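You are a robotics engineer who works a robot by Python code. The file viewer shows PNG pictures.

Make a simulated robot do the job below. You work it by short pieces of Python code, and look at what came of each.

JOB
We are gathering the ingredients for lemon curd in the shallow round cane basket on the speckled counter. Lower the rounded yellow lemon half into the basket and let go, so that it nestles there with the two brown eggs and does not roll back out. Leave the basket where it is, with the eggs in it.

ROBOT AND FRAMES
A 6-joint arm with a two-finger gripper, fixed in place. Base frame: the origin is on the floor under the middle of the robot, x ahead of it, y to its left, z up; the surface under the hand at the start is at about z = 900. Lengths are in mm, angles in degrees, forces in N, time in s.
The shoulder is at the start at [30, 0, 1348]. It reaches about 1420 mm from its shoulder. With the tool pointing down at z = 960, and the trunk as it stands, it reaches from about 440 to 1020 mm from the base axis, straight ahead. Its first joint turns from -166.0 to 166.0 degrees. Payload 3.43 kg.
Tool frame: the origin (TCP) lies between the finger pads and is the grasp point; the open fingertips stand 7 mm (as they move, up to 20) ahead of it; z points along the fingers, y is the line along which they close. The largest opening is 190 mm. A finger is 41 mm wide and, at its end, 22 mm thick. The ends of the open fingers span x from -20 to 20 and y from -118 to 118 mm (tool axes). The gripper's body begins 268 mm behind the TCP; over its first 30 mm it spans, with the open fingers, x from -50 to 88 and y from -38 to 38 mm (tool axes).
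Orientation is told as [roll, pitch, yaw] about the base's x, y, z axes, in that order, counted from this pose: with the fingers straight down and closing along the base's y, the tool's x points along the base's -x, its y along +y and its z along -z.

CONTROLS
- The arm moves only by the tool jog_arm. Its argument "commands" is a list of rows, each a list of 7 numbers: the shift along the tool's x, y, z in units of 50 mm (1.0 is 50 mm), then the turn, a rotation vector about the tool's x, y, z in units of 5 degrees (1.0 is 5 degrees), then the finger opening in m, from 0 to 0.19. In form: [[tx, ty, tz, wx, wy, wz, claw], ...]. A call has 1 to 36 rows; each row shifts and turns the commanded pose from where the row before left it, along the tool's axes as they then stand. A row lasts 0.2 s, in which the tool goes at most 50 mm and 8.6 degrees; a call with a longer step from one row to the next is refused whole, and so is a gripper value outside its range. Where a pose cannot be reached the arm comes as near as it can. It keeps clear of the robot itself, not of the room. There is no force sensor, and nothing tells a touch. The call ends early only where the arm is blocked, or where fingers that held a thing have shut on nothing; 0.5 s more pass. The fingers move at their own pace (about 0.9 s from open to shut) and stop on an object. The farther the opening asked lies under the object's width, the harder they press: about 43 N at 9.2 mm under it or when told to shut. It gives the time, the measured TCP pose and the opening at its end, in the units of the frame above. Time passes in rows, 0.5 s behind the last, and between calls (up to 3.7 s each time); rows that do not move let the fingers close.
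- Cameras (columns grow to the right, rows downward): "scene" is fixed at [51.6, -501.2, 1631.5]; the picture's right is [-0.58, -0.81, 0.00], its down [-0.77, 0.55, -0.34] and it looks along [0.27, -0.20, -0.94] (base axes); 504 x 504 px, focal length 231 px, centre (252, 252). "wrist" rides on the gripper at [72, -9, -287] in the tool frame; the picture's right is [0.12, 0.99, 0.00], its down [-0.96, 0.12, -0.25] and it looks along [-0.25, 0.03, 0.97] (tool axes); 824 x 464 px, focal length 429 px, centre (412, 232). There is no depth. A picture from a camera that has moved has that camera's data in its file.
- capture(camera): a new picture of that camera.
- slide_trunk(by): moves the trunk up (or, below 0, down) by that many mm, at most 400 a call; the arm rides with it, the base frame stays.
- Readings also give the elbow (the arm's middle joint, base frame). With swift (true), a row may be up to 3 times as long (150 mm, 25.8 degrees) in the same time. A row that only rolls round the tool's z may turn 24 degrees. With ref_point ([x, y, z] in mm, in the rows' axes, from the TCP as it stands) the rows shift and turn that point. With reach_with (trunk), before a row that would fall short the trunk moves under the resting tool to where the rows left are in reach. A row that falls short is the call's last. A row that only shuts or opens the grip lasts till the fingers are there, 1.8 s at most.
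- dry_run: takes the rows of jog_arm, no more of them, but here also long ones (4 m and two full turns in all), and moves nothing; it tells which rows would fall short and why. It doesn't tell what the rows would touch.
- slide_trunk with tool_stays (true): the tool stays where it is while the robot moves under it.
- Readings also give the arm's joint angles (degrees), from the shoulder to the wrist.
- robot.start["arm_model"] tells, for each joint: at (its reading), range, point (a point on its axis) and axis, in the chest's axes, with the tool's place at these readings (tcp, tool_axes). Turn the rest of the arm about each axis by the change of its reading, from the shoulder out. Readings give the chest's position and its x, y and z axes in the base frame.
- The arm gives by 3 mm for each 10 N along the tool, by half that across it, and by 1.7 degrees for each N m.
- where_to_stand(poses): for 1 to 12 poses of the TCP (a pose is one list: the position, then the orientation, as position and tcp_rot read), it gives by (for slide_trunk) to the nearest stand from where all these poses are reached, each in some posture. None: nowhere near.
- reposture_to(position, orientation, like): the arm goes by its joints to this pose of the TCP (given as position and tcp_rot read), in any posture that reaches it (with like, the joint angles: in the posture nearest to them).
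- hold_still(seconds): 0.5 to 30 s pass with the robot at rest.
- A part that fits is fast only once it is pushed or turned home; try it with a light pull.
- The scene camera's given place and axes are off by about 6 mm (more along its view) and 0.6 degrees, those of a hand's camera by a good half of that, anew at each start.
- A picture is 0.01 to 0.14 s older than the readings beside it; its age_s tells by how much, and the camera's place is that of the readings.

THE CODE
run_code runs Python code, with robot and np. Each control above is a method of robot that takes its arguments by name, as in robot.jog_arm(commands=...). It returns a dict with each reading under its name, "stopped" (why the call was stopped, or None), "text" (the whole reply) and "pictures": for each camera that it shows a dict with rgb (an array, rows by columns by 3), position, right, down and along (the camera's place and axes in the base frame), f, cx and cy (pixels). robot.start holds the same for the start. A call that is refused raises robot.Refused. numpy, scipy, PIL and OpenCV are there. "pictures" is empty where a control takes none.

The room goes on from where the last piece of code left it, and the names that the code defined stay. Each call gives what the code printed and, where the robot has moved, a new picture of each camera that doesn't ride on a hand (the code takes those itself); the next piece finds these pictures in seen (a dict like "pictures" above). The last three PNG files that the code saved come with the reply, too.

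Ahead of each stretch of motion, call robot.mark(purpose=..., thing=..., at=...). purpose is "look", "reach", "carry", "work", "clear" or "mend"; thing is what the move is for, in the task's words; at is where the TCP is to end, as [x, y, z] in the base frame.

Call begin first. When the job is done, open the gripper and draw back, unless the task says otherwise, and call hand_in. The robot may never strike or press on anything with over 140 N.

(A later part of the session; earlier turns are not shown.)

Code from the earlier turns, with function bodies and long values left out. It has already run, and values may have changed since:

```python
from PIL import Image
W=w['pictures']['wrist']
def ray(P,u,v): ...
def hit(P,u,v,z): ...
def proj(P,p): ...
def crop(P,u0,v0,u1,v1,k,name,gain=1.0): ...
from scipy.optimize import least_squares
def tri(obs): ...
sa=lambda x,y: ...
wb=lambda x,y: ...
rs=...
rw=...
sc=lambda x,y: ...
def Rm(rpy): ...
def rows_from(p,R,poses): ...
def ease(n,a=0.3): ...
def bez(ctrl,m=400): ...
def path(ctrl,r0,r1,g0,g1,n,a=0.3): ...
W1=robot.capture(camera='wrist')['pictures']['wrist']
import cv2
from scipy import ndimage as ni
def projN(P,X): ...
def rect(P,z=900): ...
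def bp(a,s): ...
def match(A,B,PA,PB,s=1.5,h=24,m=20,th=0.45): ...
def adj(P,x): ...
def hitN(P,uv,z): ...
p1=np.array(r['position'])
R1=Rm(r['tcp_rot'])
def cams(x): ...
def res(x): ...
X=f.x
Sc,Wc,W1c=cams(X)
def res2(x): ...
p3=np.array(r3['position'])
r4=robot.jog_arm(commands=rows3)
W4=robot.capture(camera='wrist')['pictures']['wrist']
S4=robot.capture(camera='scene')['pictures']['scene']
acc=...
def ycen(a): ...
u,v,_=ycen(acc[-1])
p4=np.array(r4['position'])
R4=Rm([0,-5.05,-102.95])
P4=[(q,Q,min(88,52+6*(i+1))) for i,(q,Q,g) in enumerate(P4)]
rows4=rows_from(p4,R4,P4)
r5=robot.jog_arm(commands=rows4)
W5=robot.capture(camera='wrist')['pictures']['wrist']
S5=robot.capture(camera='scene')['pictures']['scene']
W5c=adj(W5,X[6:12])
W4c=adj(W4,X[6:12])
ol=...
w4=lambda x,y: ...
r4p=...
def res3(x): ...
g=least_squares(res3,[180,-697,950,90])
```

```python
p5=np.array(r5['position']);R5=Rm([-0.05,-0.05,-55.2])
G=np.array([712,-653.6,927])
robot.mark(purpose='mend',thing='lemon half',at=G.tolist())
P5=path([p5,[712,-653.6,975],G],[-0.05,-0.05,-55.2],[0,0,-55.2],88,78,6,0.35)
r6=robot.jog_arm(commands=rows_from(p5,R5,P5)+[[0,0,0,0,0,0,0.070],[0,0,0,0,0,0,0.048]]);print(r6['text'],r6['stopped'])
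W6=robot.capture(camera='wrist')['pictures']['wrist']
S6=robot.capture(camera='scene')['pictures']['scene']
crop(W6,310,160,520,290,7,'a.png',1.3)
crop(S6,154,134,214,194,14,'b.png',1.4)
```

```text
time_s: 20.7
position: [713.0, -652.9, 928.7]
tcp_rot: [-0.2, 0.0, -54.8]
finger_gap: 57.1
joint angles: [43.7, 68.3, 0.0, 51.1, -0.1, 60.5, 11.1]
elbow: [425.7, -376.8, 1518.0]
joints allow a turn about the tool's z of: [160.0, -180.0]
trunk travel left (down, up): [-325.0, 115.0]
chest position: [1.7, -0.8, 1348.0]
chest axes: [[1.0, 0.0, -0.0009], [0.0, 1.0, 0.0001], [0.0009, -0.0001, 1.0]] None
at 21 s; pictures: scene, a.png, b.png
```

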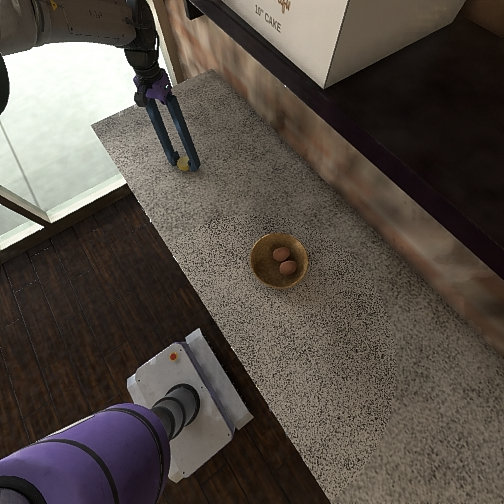

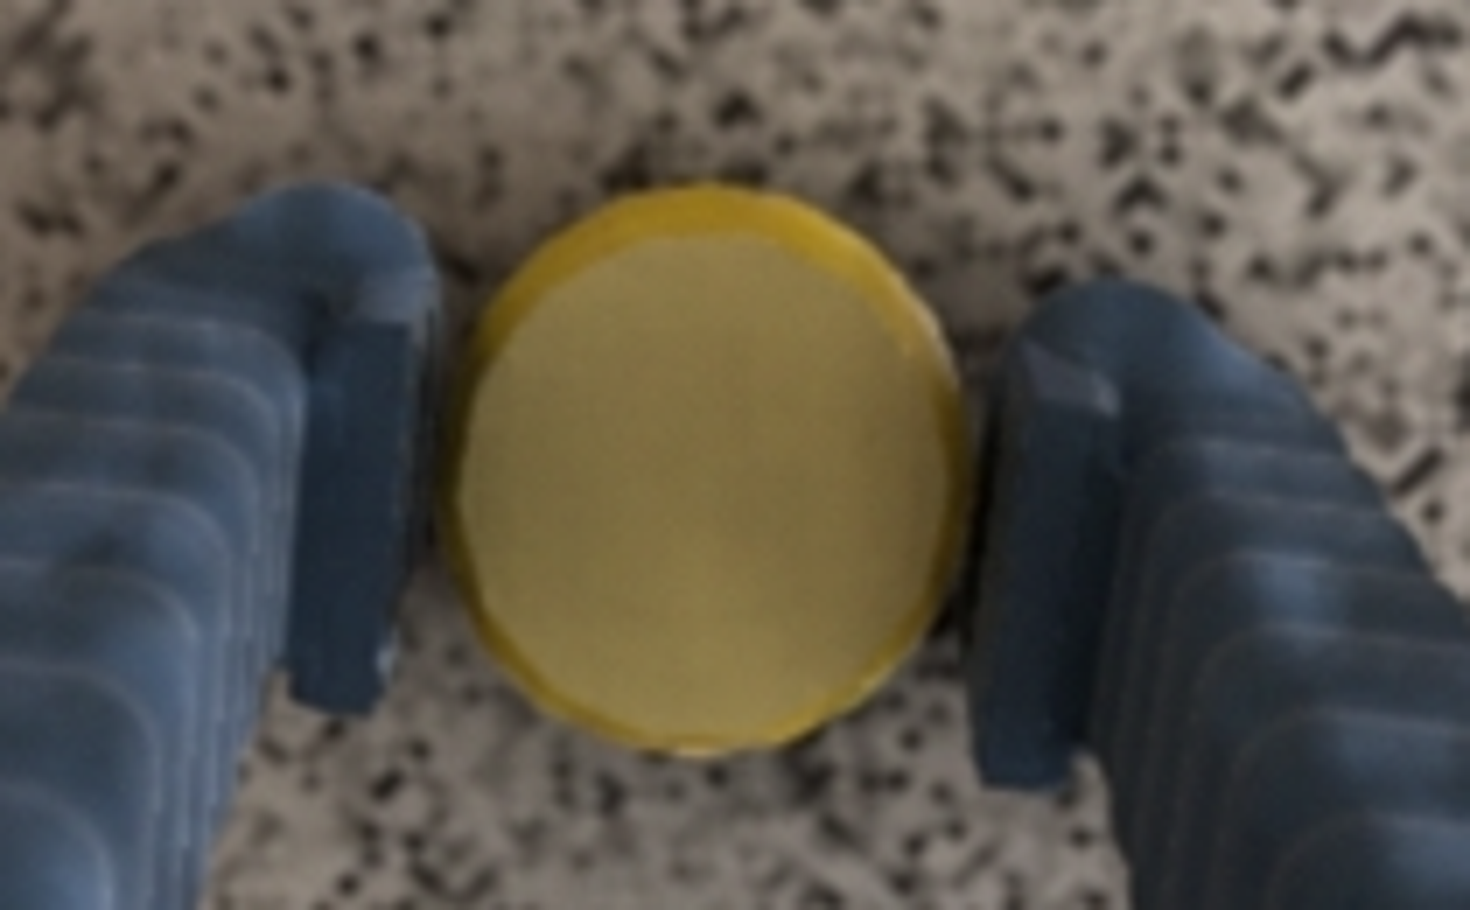

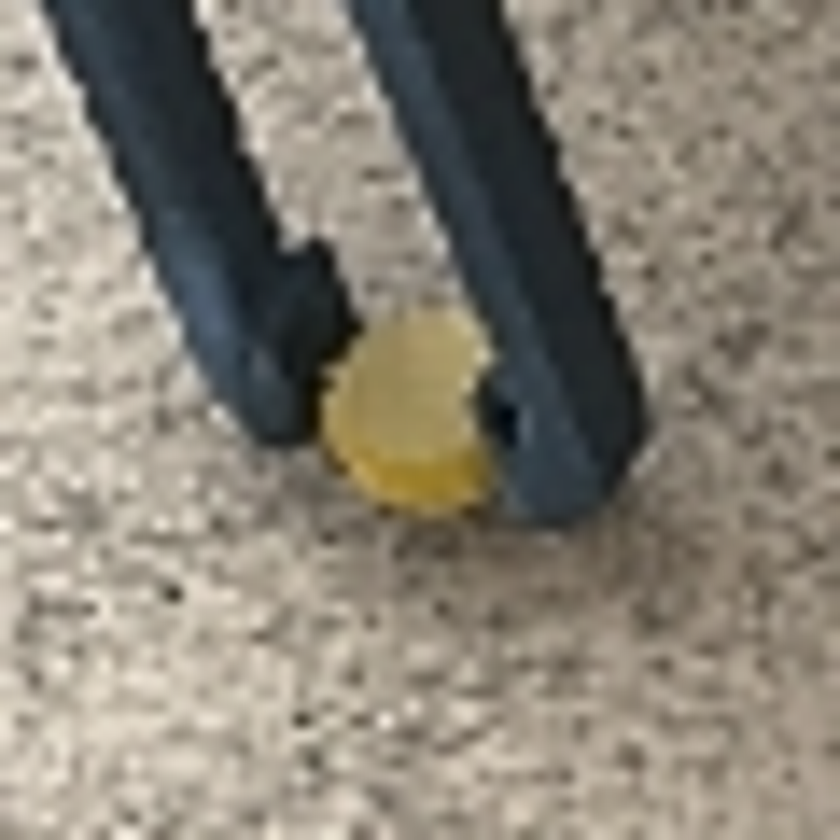

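```python
robot.mark(purpose='carry',thing='lemon half',at=[189,-661,938])
r7=robot.jog_arm(commands=[[0,0,-.12,0,0,0,.048],[0,0,-.24,0,0,0,.048],[0,0,-.14,0,0,0,.048]]);print(r7['text'],r7['stopped'])
W7=robot.capture(camera='wrist')['pictures']['wrist']
crop(W7,310,160,520,290,7,'a.png',1.3)
```

```text
time_s: 21.8
position: [712.0, -653.9, 952.8]
tcp_rot: [-0.2, 0.0, -54.8]
finger_gap: 57.1
joint angles: [43.7, 66.9, 0.0, 50.9, -0.1, 62.2, 11.1]
elbow: [419.3, -375.0, 1529.2]
joints allow a turn about the tool's z of: [160.0, -180.0]
trunk travel left (down, up): [-325.0, 115.0]
chest position: [1.9, -0.9, 1347.9]
chest axes: [[1.0, 0.0, -0.0011], [0.0, 1.0, 0.0002], [0.0011, -0.0002, 1.0]] None
at 22 s; pictures: scene, a.png
```

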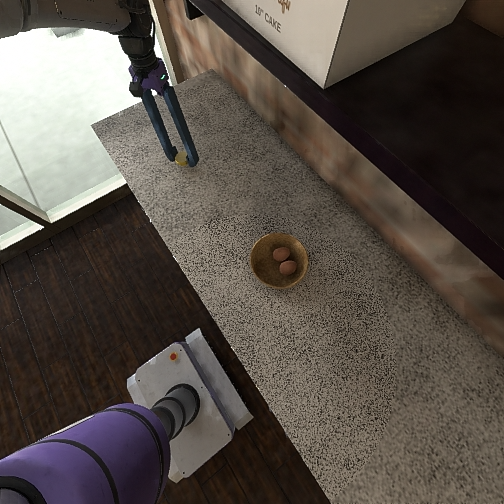

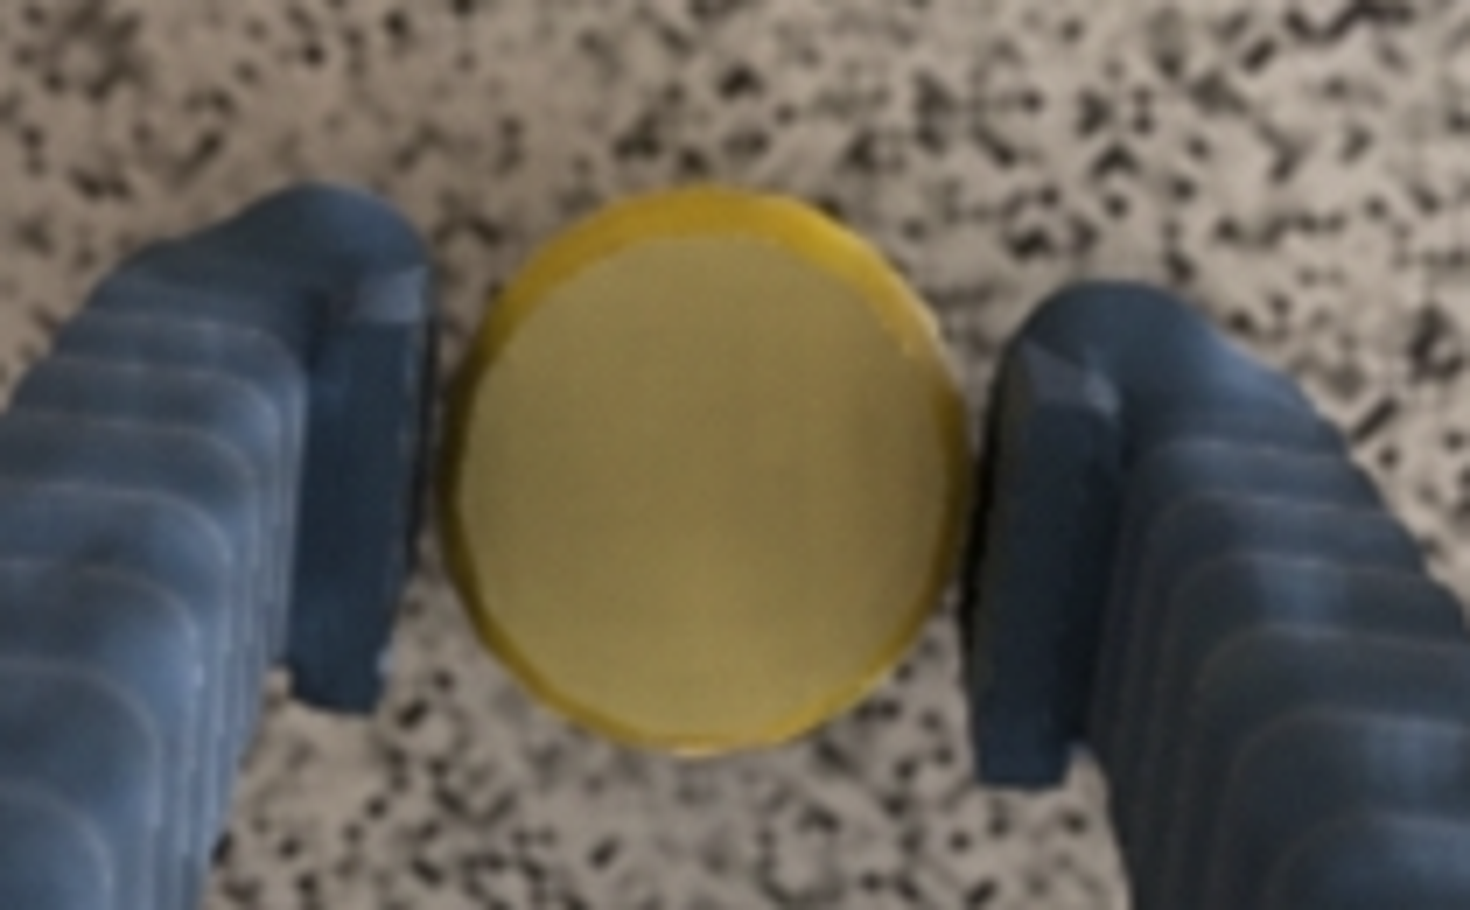

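```python
p7=np.array([712.4,-653.4,953.0]);R7=Rm([-0.1,0,-54.9])
robot.mark(purpose='carry',thing='lemon half',at=[189,-661,938])
P7=path([p7,p7+[-30,3,70],[480,-635,1060],[200,-650,1085],[189,-659,1012]],[-0.1,0,-54.9],[0,-4,-103],48,48,19,0.3)
rows7=rows_from(p7,R7,P7)
assert max(np.linalg.norm(x[:3]) for x in rows7)<1
assert all(q[2]>1030 for q,_,_ in P7 if 215<q[0]<380)
r8=robot.jog_arm(commands=rows7);print(r8['text'],r8['stopped'])
W8=robot.capture(camera='wrist')['pictures']['wrist'];W8c=adj(W8,X[6:12])
im=cv2.resize(np.clip(W8['rgb'][110:400,270:560]*1.7,0,255).astype(np.uint8),None,fx=4,fy=4,interpolation=cv2.INTER_CUBIC)
for a in np.radians(np.arange(0,360,10)):
    u=(proj(W8c,[183.6+88.5*np.cos(a),-690.4+88.5*np.sin(a),970])-[270,110])*4;cv2.circle(im,(int(u[0]),int(u[1])),3,(255,0,0),-1)
Image.fromarray(im).save('a.png')
p8=np.array(r8['position']);R8=Rm(r8['tcp_rot'])
print('lemon in tool',R8.T@(hit(W8c,310+705/7,160+471/7,p8[2]-3)-p8))
```

```text
time_s: 26.2
position: [186.6, -657.2, 1011.9]
tcp_rot: [-0.1, -4.3, -103.0]
finger_gap: 57.1
joint angles: [75.3, 37.9, 0.0, 110.6, -4.3, 27.7, 31.4]
elbow: [126.9, -375.9, 1770.8]
joints allow a turn about the tool's z of: [140.0, -200.0]
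trunk travel left (down, up): [-325.0, 115.0]
chest position: [0.2, -0.0, 1346.1]
chest axes: [[1.0, 0.0, -0.0003], [0.0, 1.0, 0.0002], [0.0003, -0.0002, 1.0]] None
lemon in tool [0.53903597 2.6302148  2.96335204]
at 26 s; pictures: scene, a.png
```

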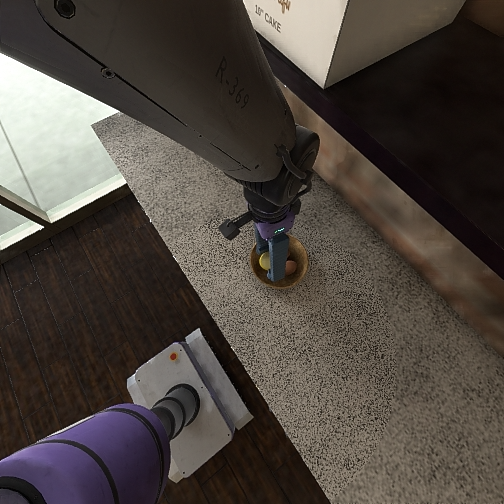

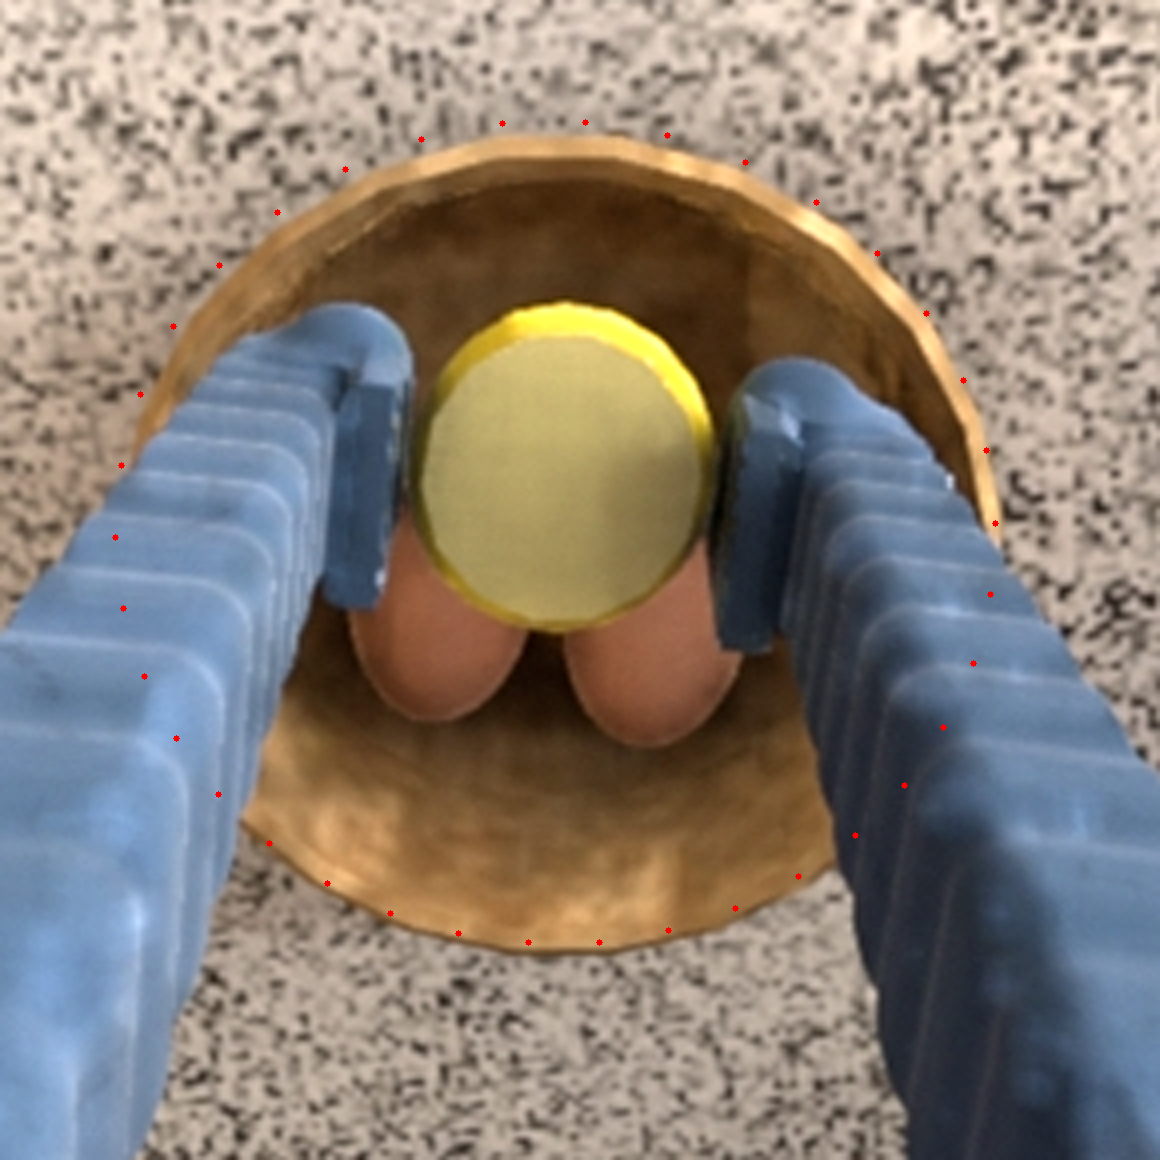

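```python
def cam_at(p,R):
    Q=dict(W8);B=adj(W1,X[6:12])
    Q['position']=p+R@(R1.T@(B['position']-p1))
    for k in('right','down','along'):Q[k]=R@(R1.T@B[k])
    return Q
R8=Rm([-0.05,-4.15,-103]);C8=cam_at(p8,R8);print(C8['position'],W8c['position'])
print('lemon in tool',R8.T@(hit(C8,310+705/7,160+471/7,p8[2]-3)-p8))
w8=lambda x,y:(270+x/4,110+y/4)
pts=np.array([w8(*p) for p in [(133,450),(185,325),(320,195),(420,153),(600,136),(820,212),(922,310),(1002,535),(833,868),(700,935),(560,954),(400,927),(240,820)]])
for C,pp in((C8,pts),(W4c,np.array(r4p))):
    H=hitN(C,pp,970);print(least_squares(lambda x:np.hypot(H[:,0]-x[0],H[:,1]-x[1])-x[2],[180,-690,88]).x)
print(hit(C8,*w8(432,722),927),hit(C8,*w8(646,747),927))
def g_(P,s): a=np.log(P['rgb'][...,:2].astype(np.float32).mean(2)+5);return ni.gaussian_filter(a,s)
imgs=[(Wc,g_(W,.6),W),(W4c,g_(W4,1.0),W4)]
th=np.radians(np.arange(0,360,1.0))
for z in (908,912,916,922,930,940,950):
    out=[]
    for rr in np.arange(36,88,1.5):
        Pn=np.stack([183.6+rr*np.cos(th),-690.4+rr*np.sin(th),np.full(360,z)],1);vals=[];ok=np.ones(360,bool)
        for C,gi,P in imgs:
            u,v=projN(C,Pn);a=ni.map_coordinates(gi,[v-.5,u-.5],order=1);c=P['rgb'][v.astype(int),u.astype(int)].astype(float)+1
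            ok&=(c[:,2]/c[:,0]<.6)
            t=(970-z)/(C['position'][2]-z);q=Pn+(C['position']-Pn)*t;ok&=np.hypot(q[:,0]-183.6,q[:,1]+690.4)<80
            vals.append(a-ni.gaussian_filter1d(a,6,mode='wrap'))
        ok&=(Pn[:,1]>-675)|(rr>72);ok=ni.minimum_filter1d(ok,15,mode='wrap')
        if ok.sum()>30: out.append((round(np.corrcoef(vals[0][ok],vals[1][ok])[0,1],2),rr,int(ok.sum())))
    print(z,[tuple(map(float,o)) for o in sorted(out)[::-1][:3]])
```

```text
[ 201.40944276 -563.91152368 1294.00063971] [ 202.26115211 -565.32046356 1293.07413065]
lemon in tool [2.58918893 0.37014315 2.8196981 ]
[ 182.53892064 -690.07082353   88.85565344]
[ 184.01769631 -691.19891022   88.96118716]
[ 145.83537606 -740.312511    927.        ] [ 195.52393187 -752.07465394  927.        ]
908 [(0.81, 51.0, 96.0), (0.8, 52.5, 95.0), (0.77, 49.5, 96.0)]
912 [(0.82, 58.5, 95.0), (0.78, 57.0, 95.0), (0.7, 55.5, 95.0)]
916 [(0.85, 60.0, 95.0), (0.83, 61.5, 91.0), (0.78, 63.0, 86.0)]
922 [(0.81, 67.5, 83.0), (0.78, 69.0, 79.0), (0.76, 66.0, 86.0)]
930 [(0.39, 69.0, 85.0), (0.36, 70.5, 84.0), (0.35, 73.5, 141.0)]
940 [(0.68, 39.0, 94.0), (0.65, 37.5, 96.0), (0.58, 42.0, 86.0)]
950 [(0.77, 79.5, 60.0), (0.69, 81.0, 43.0), (0.58, 78.0, 85.0)]
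at 26 s; pictures: none, as the robot has not moved
```

```python
T=np.array([187.1,-662.4,939.0])
robot.mark(purpose='carry',thing='lemon half',at=T.tolist())
P8=path([p8,[187.1,-662,975],T],[-0.05,-4.15,-103],[0,-1.5,-103],48,48,8,0.4)
r9=robot.jog_arm(commands=rows_from(p8,R8,P8));print(r9['text'],r9['stopped'])
W9=robot.capture(camera='wrist')['pictures']['wrist']
crop(W9,240,90,590,440,3,'a.png',1.8)
```

```text
time_s: 29.0
position: [189.3, -662.9, 938.8]
tcp_rot: [0.3, -1.9, -103.1]
finger_gap: 57.1
joint angles: [76.2, 45.0, 0.0, 108.3, -1.3, 24.9, 28.0]
elbow: [134.5, -422.1, 1718.1]
joints allow a turn about the tool's z of: [140.0, -200.0]
trunk travel left (down, up): [-325.0, 115.0]
chest position: [0.1, 0.2, 1346.1]
chest axes: [[1.0, 0.0, -0.0003], [0.0, 1.0, 0.0001], [0.0003, -0.0001, 1.0]] None
at 29 s; pictures: scene, a.png
```

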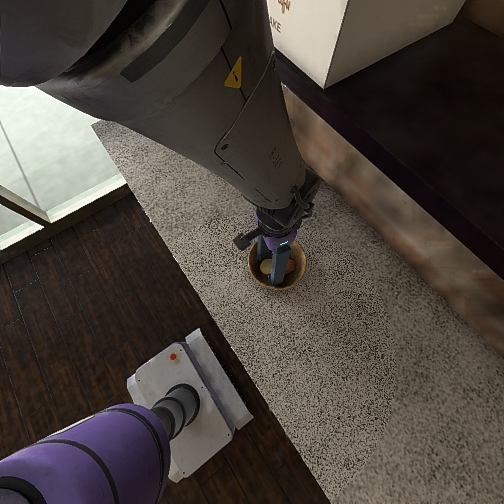

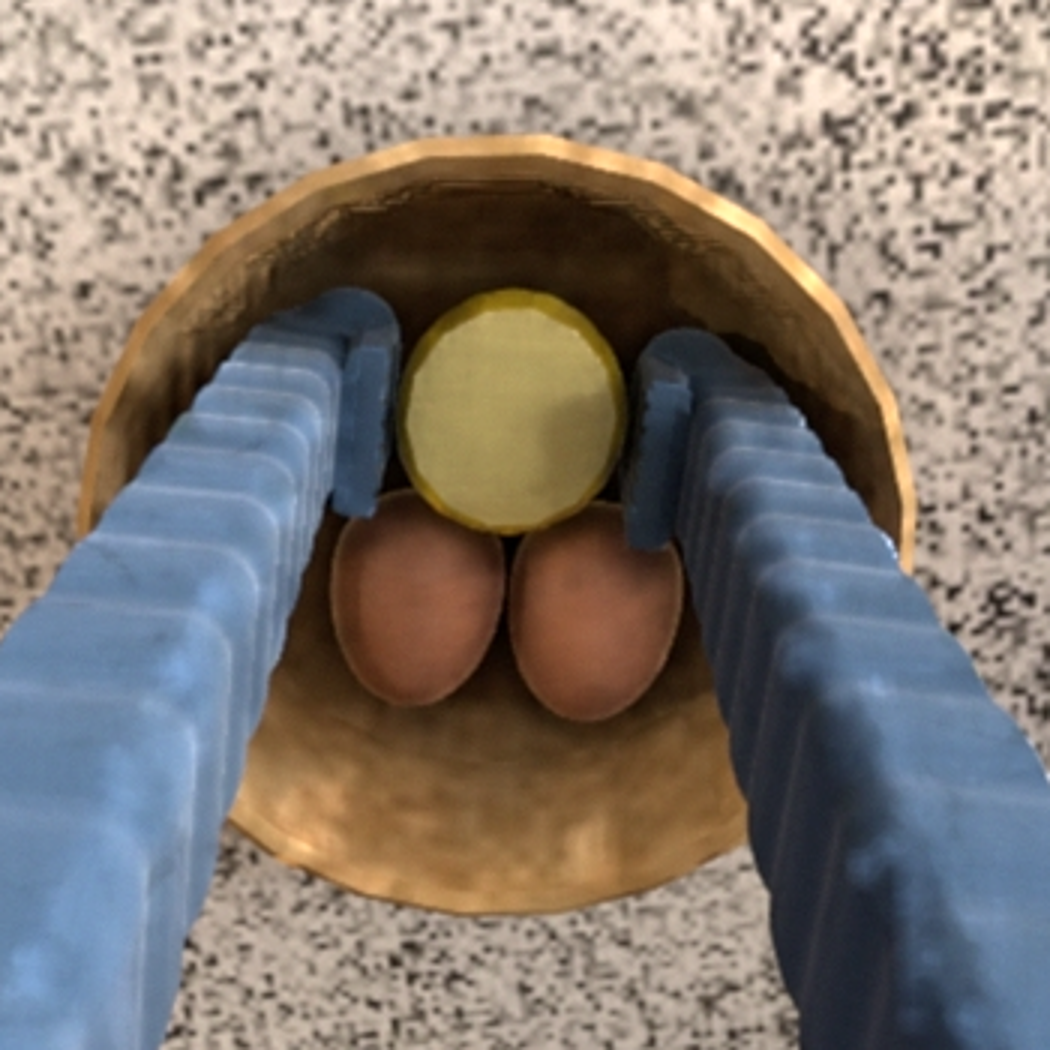

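```python
S9=seen['scene'];crop(S9,240,222,320,302,12,'a.png',1.7)
W9c=adj(W9,X[6:12]);w9=lambda x,y:(240+x/3,90+y/3)
pts9=np.array([w9(*p) for p in [(78,520),(130,335),(215,235),(420,140),(545,134),(745,210),(840,300),(916,520),(748,845),(640,893),(500,914),(310,875),(226,820)]])
H=hitN(W9c,pts9,970);g=least_squares(lambda x:np.hypot(H[:,0]-x[0],H[:,1]-x[1])-x[2],[180,-690,88]);print(g.x,g.fun.round(1))
print(hit(W9c,*w9(412,707),927),hit(W9c,*w9(585,722),927))
```

```text
[ 185.72079832 -683.37357395   88.66951483] [ 0.2  0.2  0.  -0.1  0.3 -0.2 -0.2 -0.3  1.1 -0.1 -0.7  0.2 -0.4]
[ 156.69330944 -738.62185481  927.        ] [ 200.50656786 -747.79382686  927.        ]
at 29 s; pictures: a.png
```

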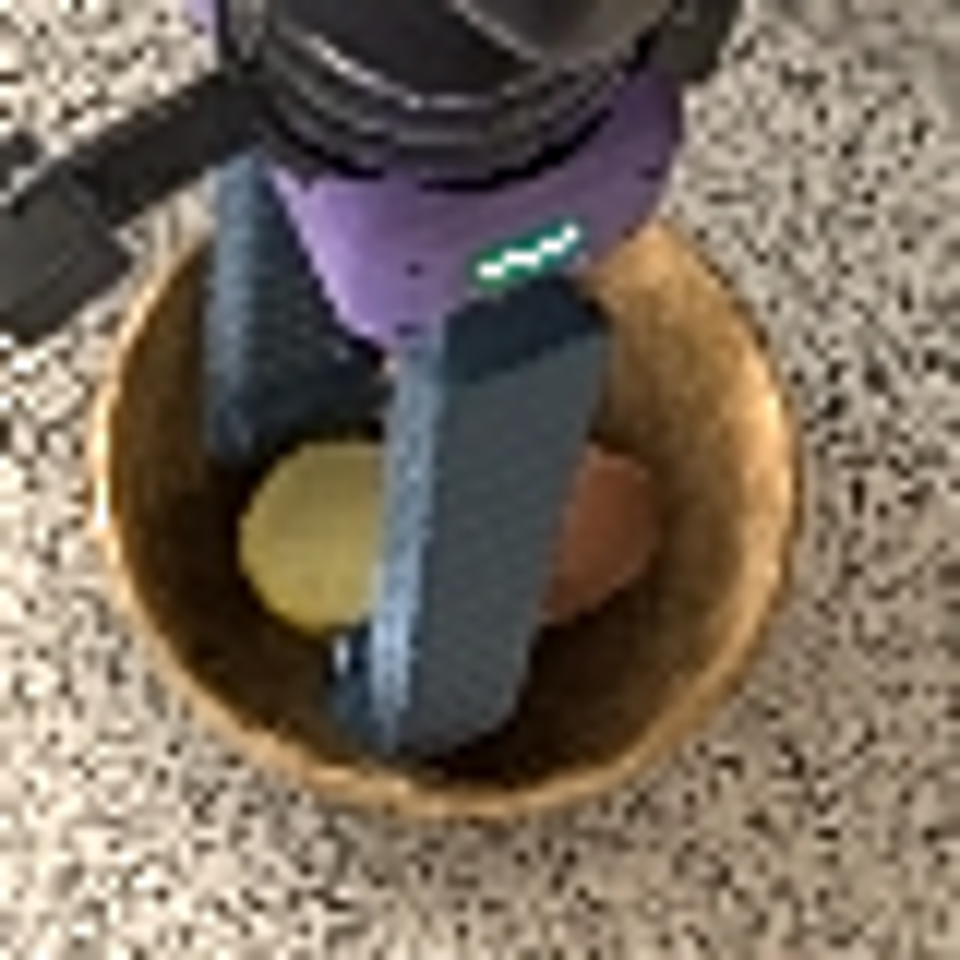

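```python
robot.mark(purpose='clear',thing='lemon half',at=[200,-600,1090])
r10=robot.jog_arm(commands=[[0,0,0,0,0,0,.056],[0,0,-.02,0,0,0,.061],[0,0,-.03,0,0,0,.066]]);print(r10['text'],r10['stopped'])
W10=robot.capture(camera='wrist')['pictures']['wrist']
crop(W10,240,90,590,440,3,'a.png',1.8)
```

```text
time_s: 30.4
position: [189.0, -662.4, 940.6]
tcp_rot: [0.2, -1.4, -103.2]
finger_gap: 66.1
joint angles: [76.2, 45.1, 0.0, 107.8, -1.0, 25.9, 27.9]
elbow: [134.5, -422.1, 1718.1]
joints allow a turn about the tool's z of: [140.0, -200.0]
trunk travel left (down, up): [-325.0, 115.0]
chest position: [0.2, 0.1, 1346.1]
chest axes: [[1.0, 0.0, -0.0003], [0.0, 1.0, 0.0001], [0.0003, -0.0001, 1.0]] None
at 30 s; pictures: scene, a.png
```

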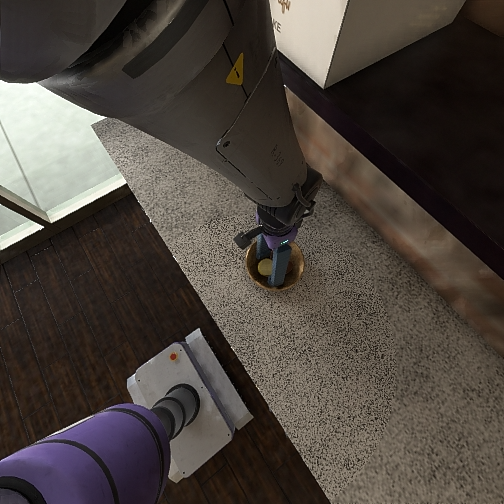

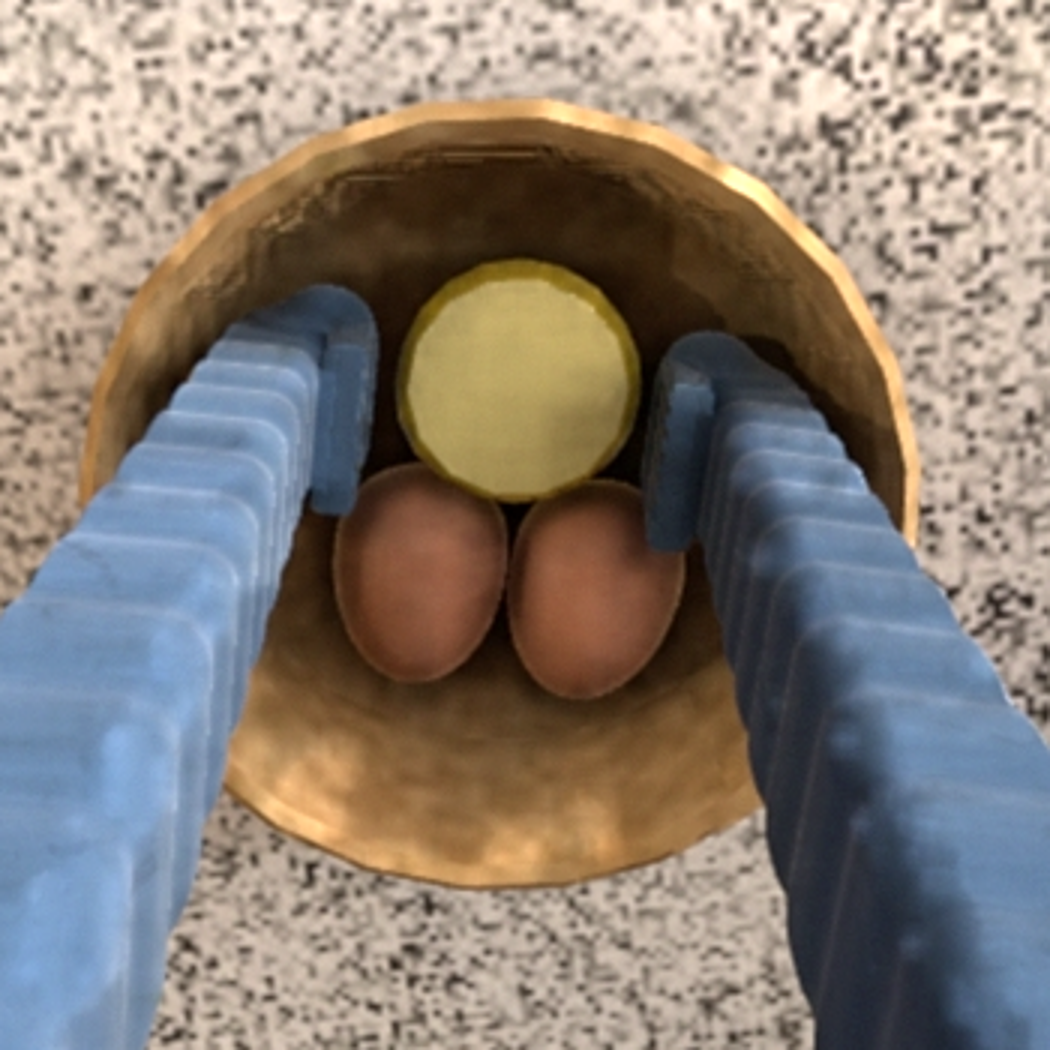

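```python
p10=np.array(r10['position']);R10=Rm([0.1,-1.5,-103.1])
E=[215,-610,1100]
robot.mark(purpose='clear',thing='lemon half',at=E)
P10=path([p10,p10+[0,0,70],p10+[0,0,130],E],[0.1,-1.5,-103.1],[0,-3,-103.1],66,66,10,0.45)
P10=[(q,Q,float(np.interp(q[2],[1005,1098],[66,120]))) for q,Q,g in P10]
r11=robot.jog_arm(commands=rows_from(p10,R10,P10));print(r11['text'],r11['stopped'])
W11=robot.capture(camera='wrist')['pictures']['wrist']
crop(W11,280,140,550,390,4,'a.png',1.7)
```

```text
time_s: 32.9
position: [214.9, -610.8, 1101.0]
tcp_rot: [0.2, -3.2, -103.2]
finger_gap: 119.7
joint angles: [72.2, 28.9, 0.0, 112.7, -2.5, 35.6, 33.0]
elbow: [126.1, -299.9, 1825.8]
joints allow a turn about the tool's z of: [140.0, -200.0]
trunk travel left (down, up): [-325.0, 115.0]
chest position: [0.3, -0.0, 1346.1]
chest axes: [[1.0, 0.0, -0.0004], [0.0, 1.0, 0.0002], [0.0004, -0.0002, 1.0]] None
at 33 s; pictures: scene, a.png
```

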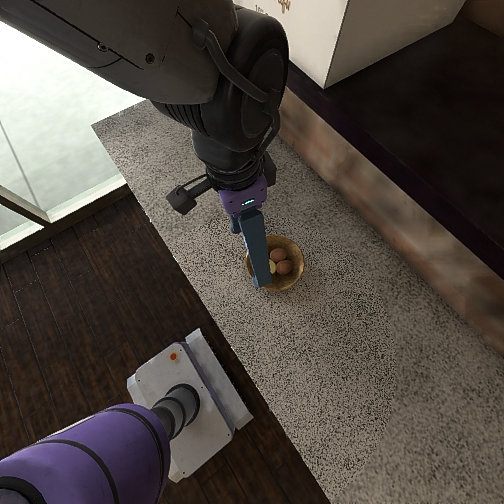

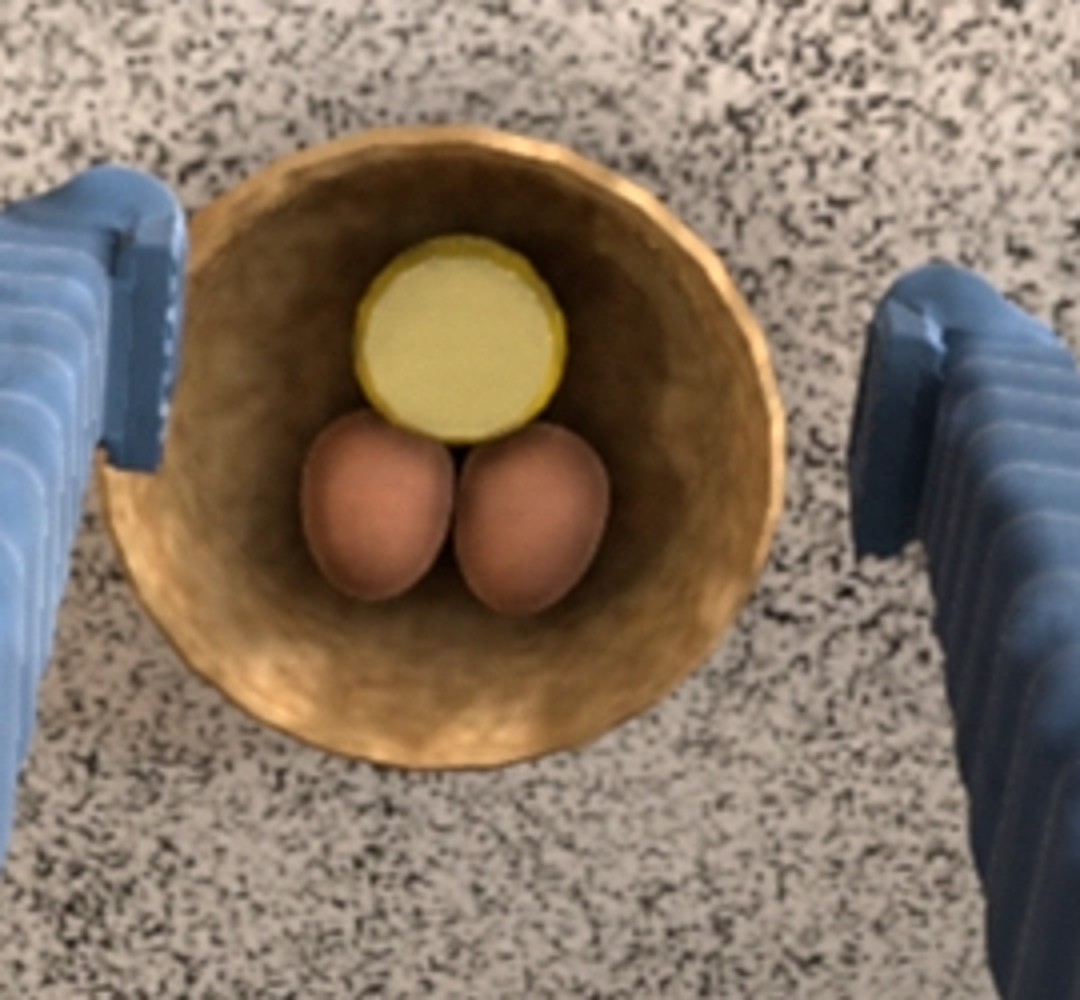

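```python
W12=robot.capture(camera='wrist')['pictures']['wrist']
C=adj(W11,X[6:12])
pp=np.array([(104,510),(135,595),(190,675),(290,738),(430,771),(570,750),(720,640),(785,440),(725,265),(560,143),(470,126),(300,150),(195,212)])/4+[280,140]
H=hitN(C,pp,970);g=least_squares(lambda x:np.hypot(H[:,0]-x[0],H[:,1]-x[1])-x[2],[180,-690,88]);print(g.x,'shift',np.hypot(g.x[0]-183.6,g.x[1]+690.4))
crop(W12,280,140,550,390,4,'a.png',1.7)
```

```text
[ 185.87558991 -677.0105761    88.98025435] shift 13.5814204625039
at 33 s; pictures: a.png
```

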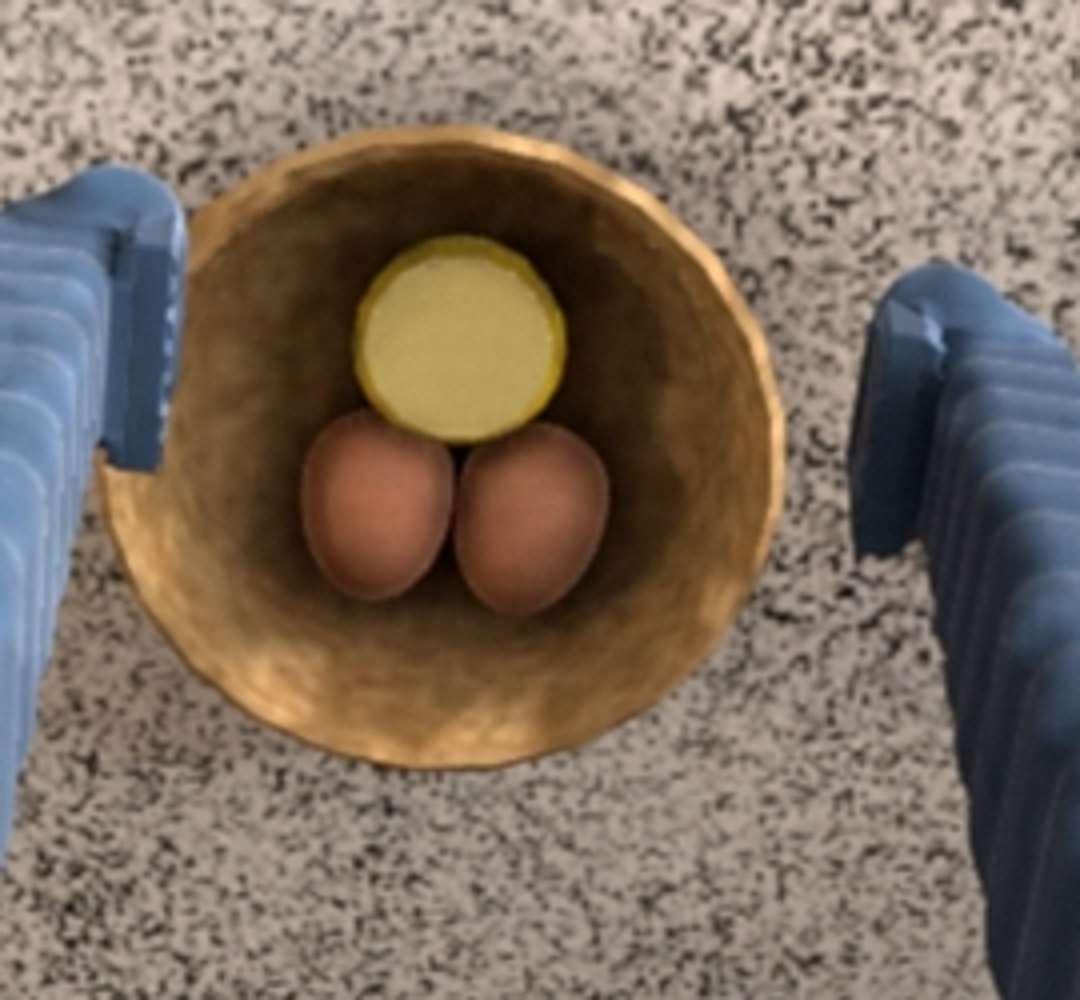

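Request:
hand_in()

```text
Handed in.
```

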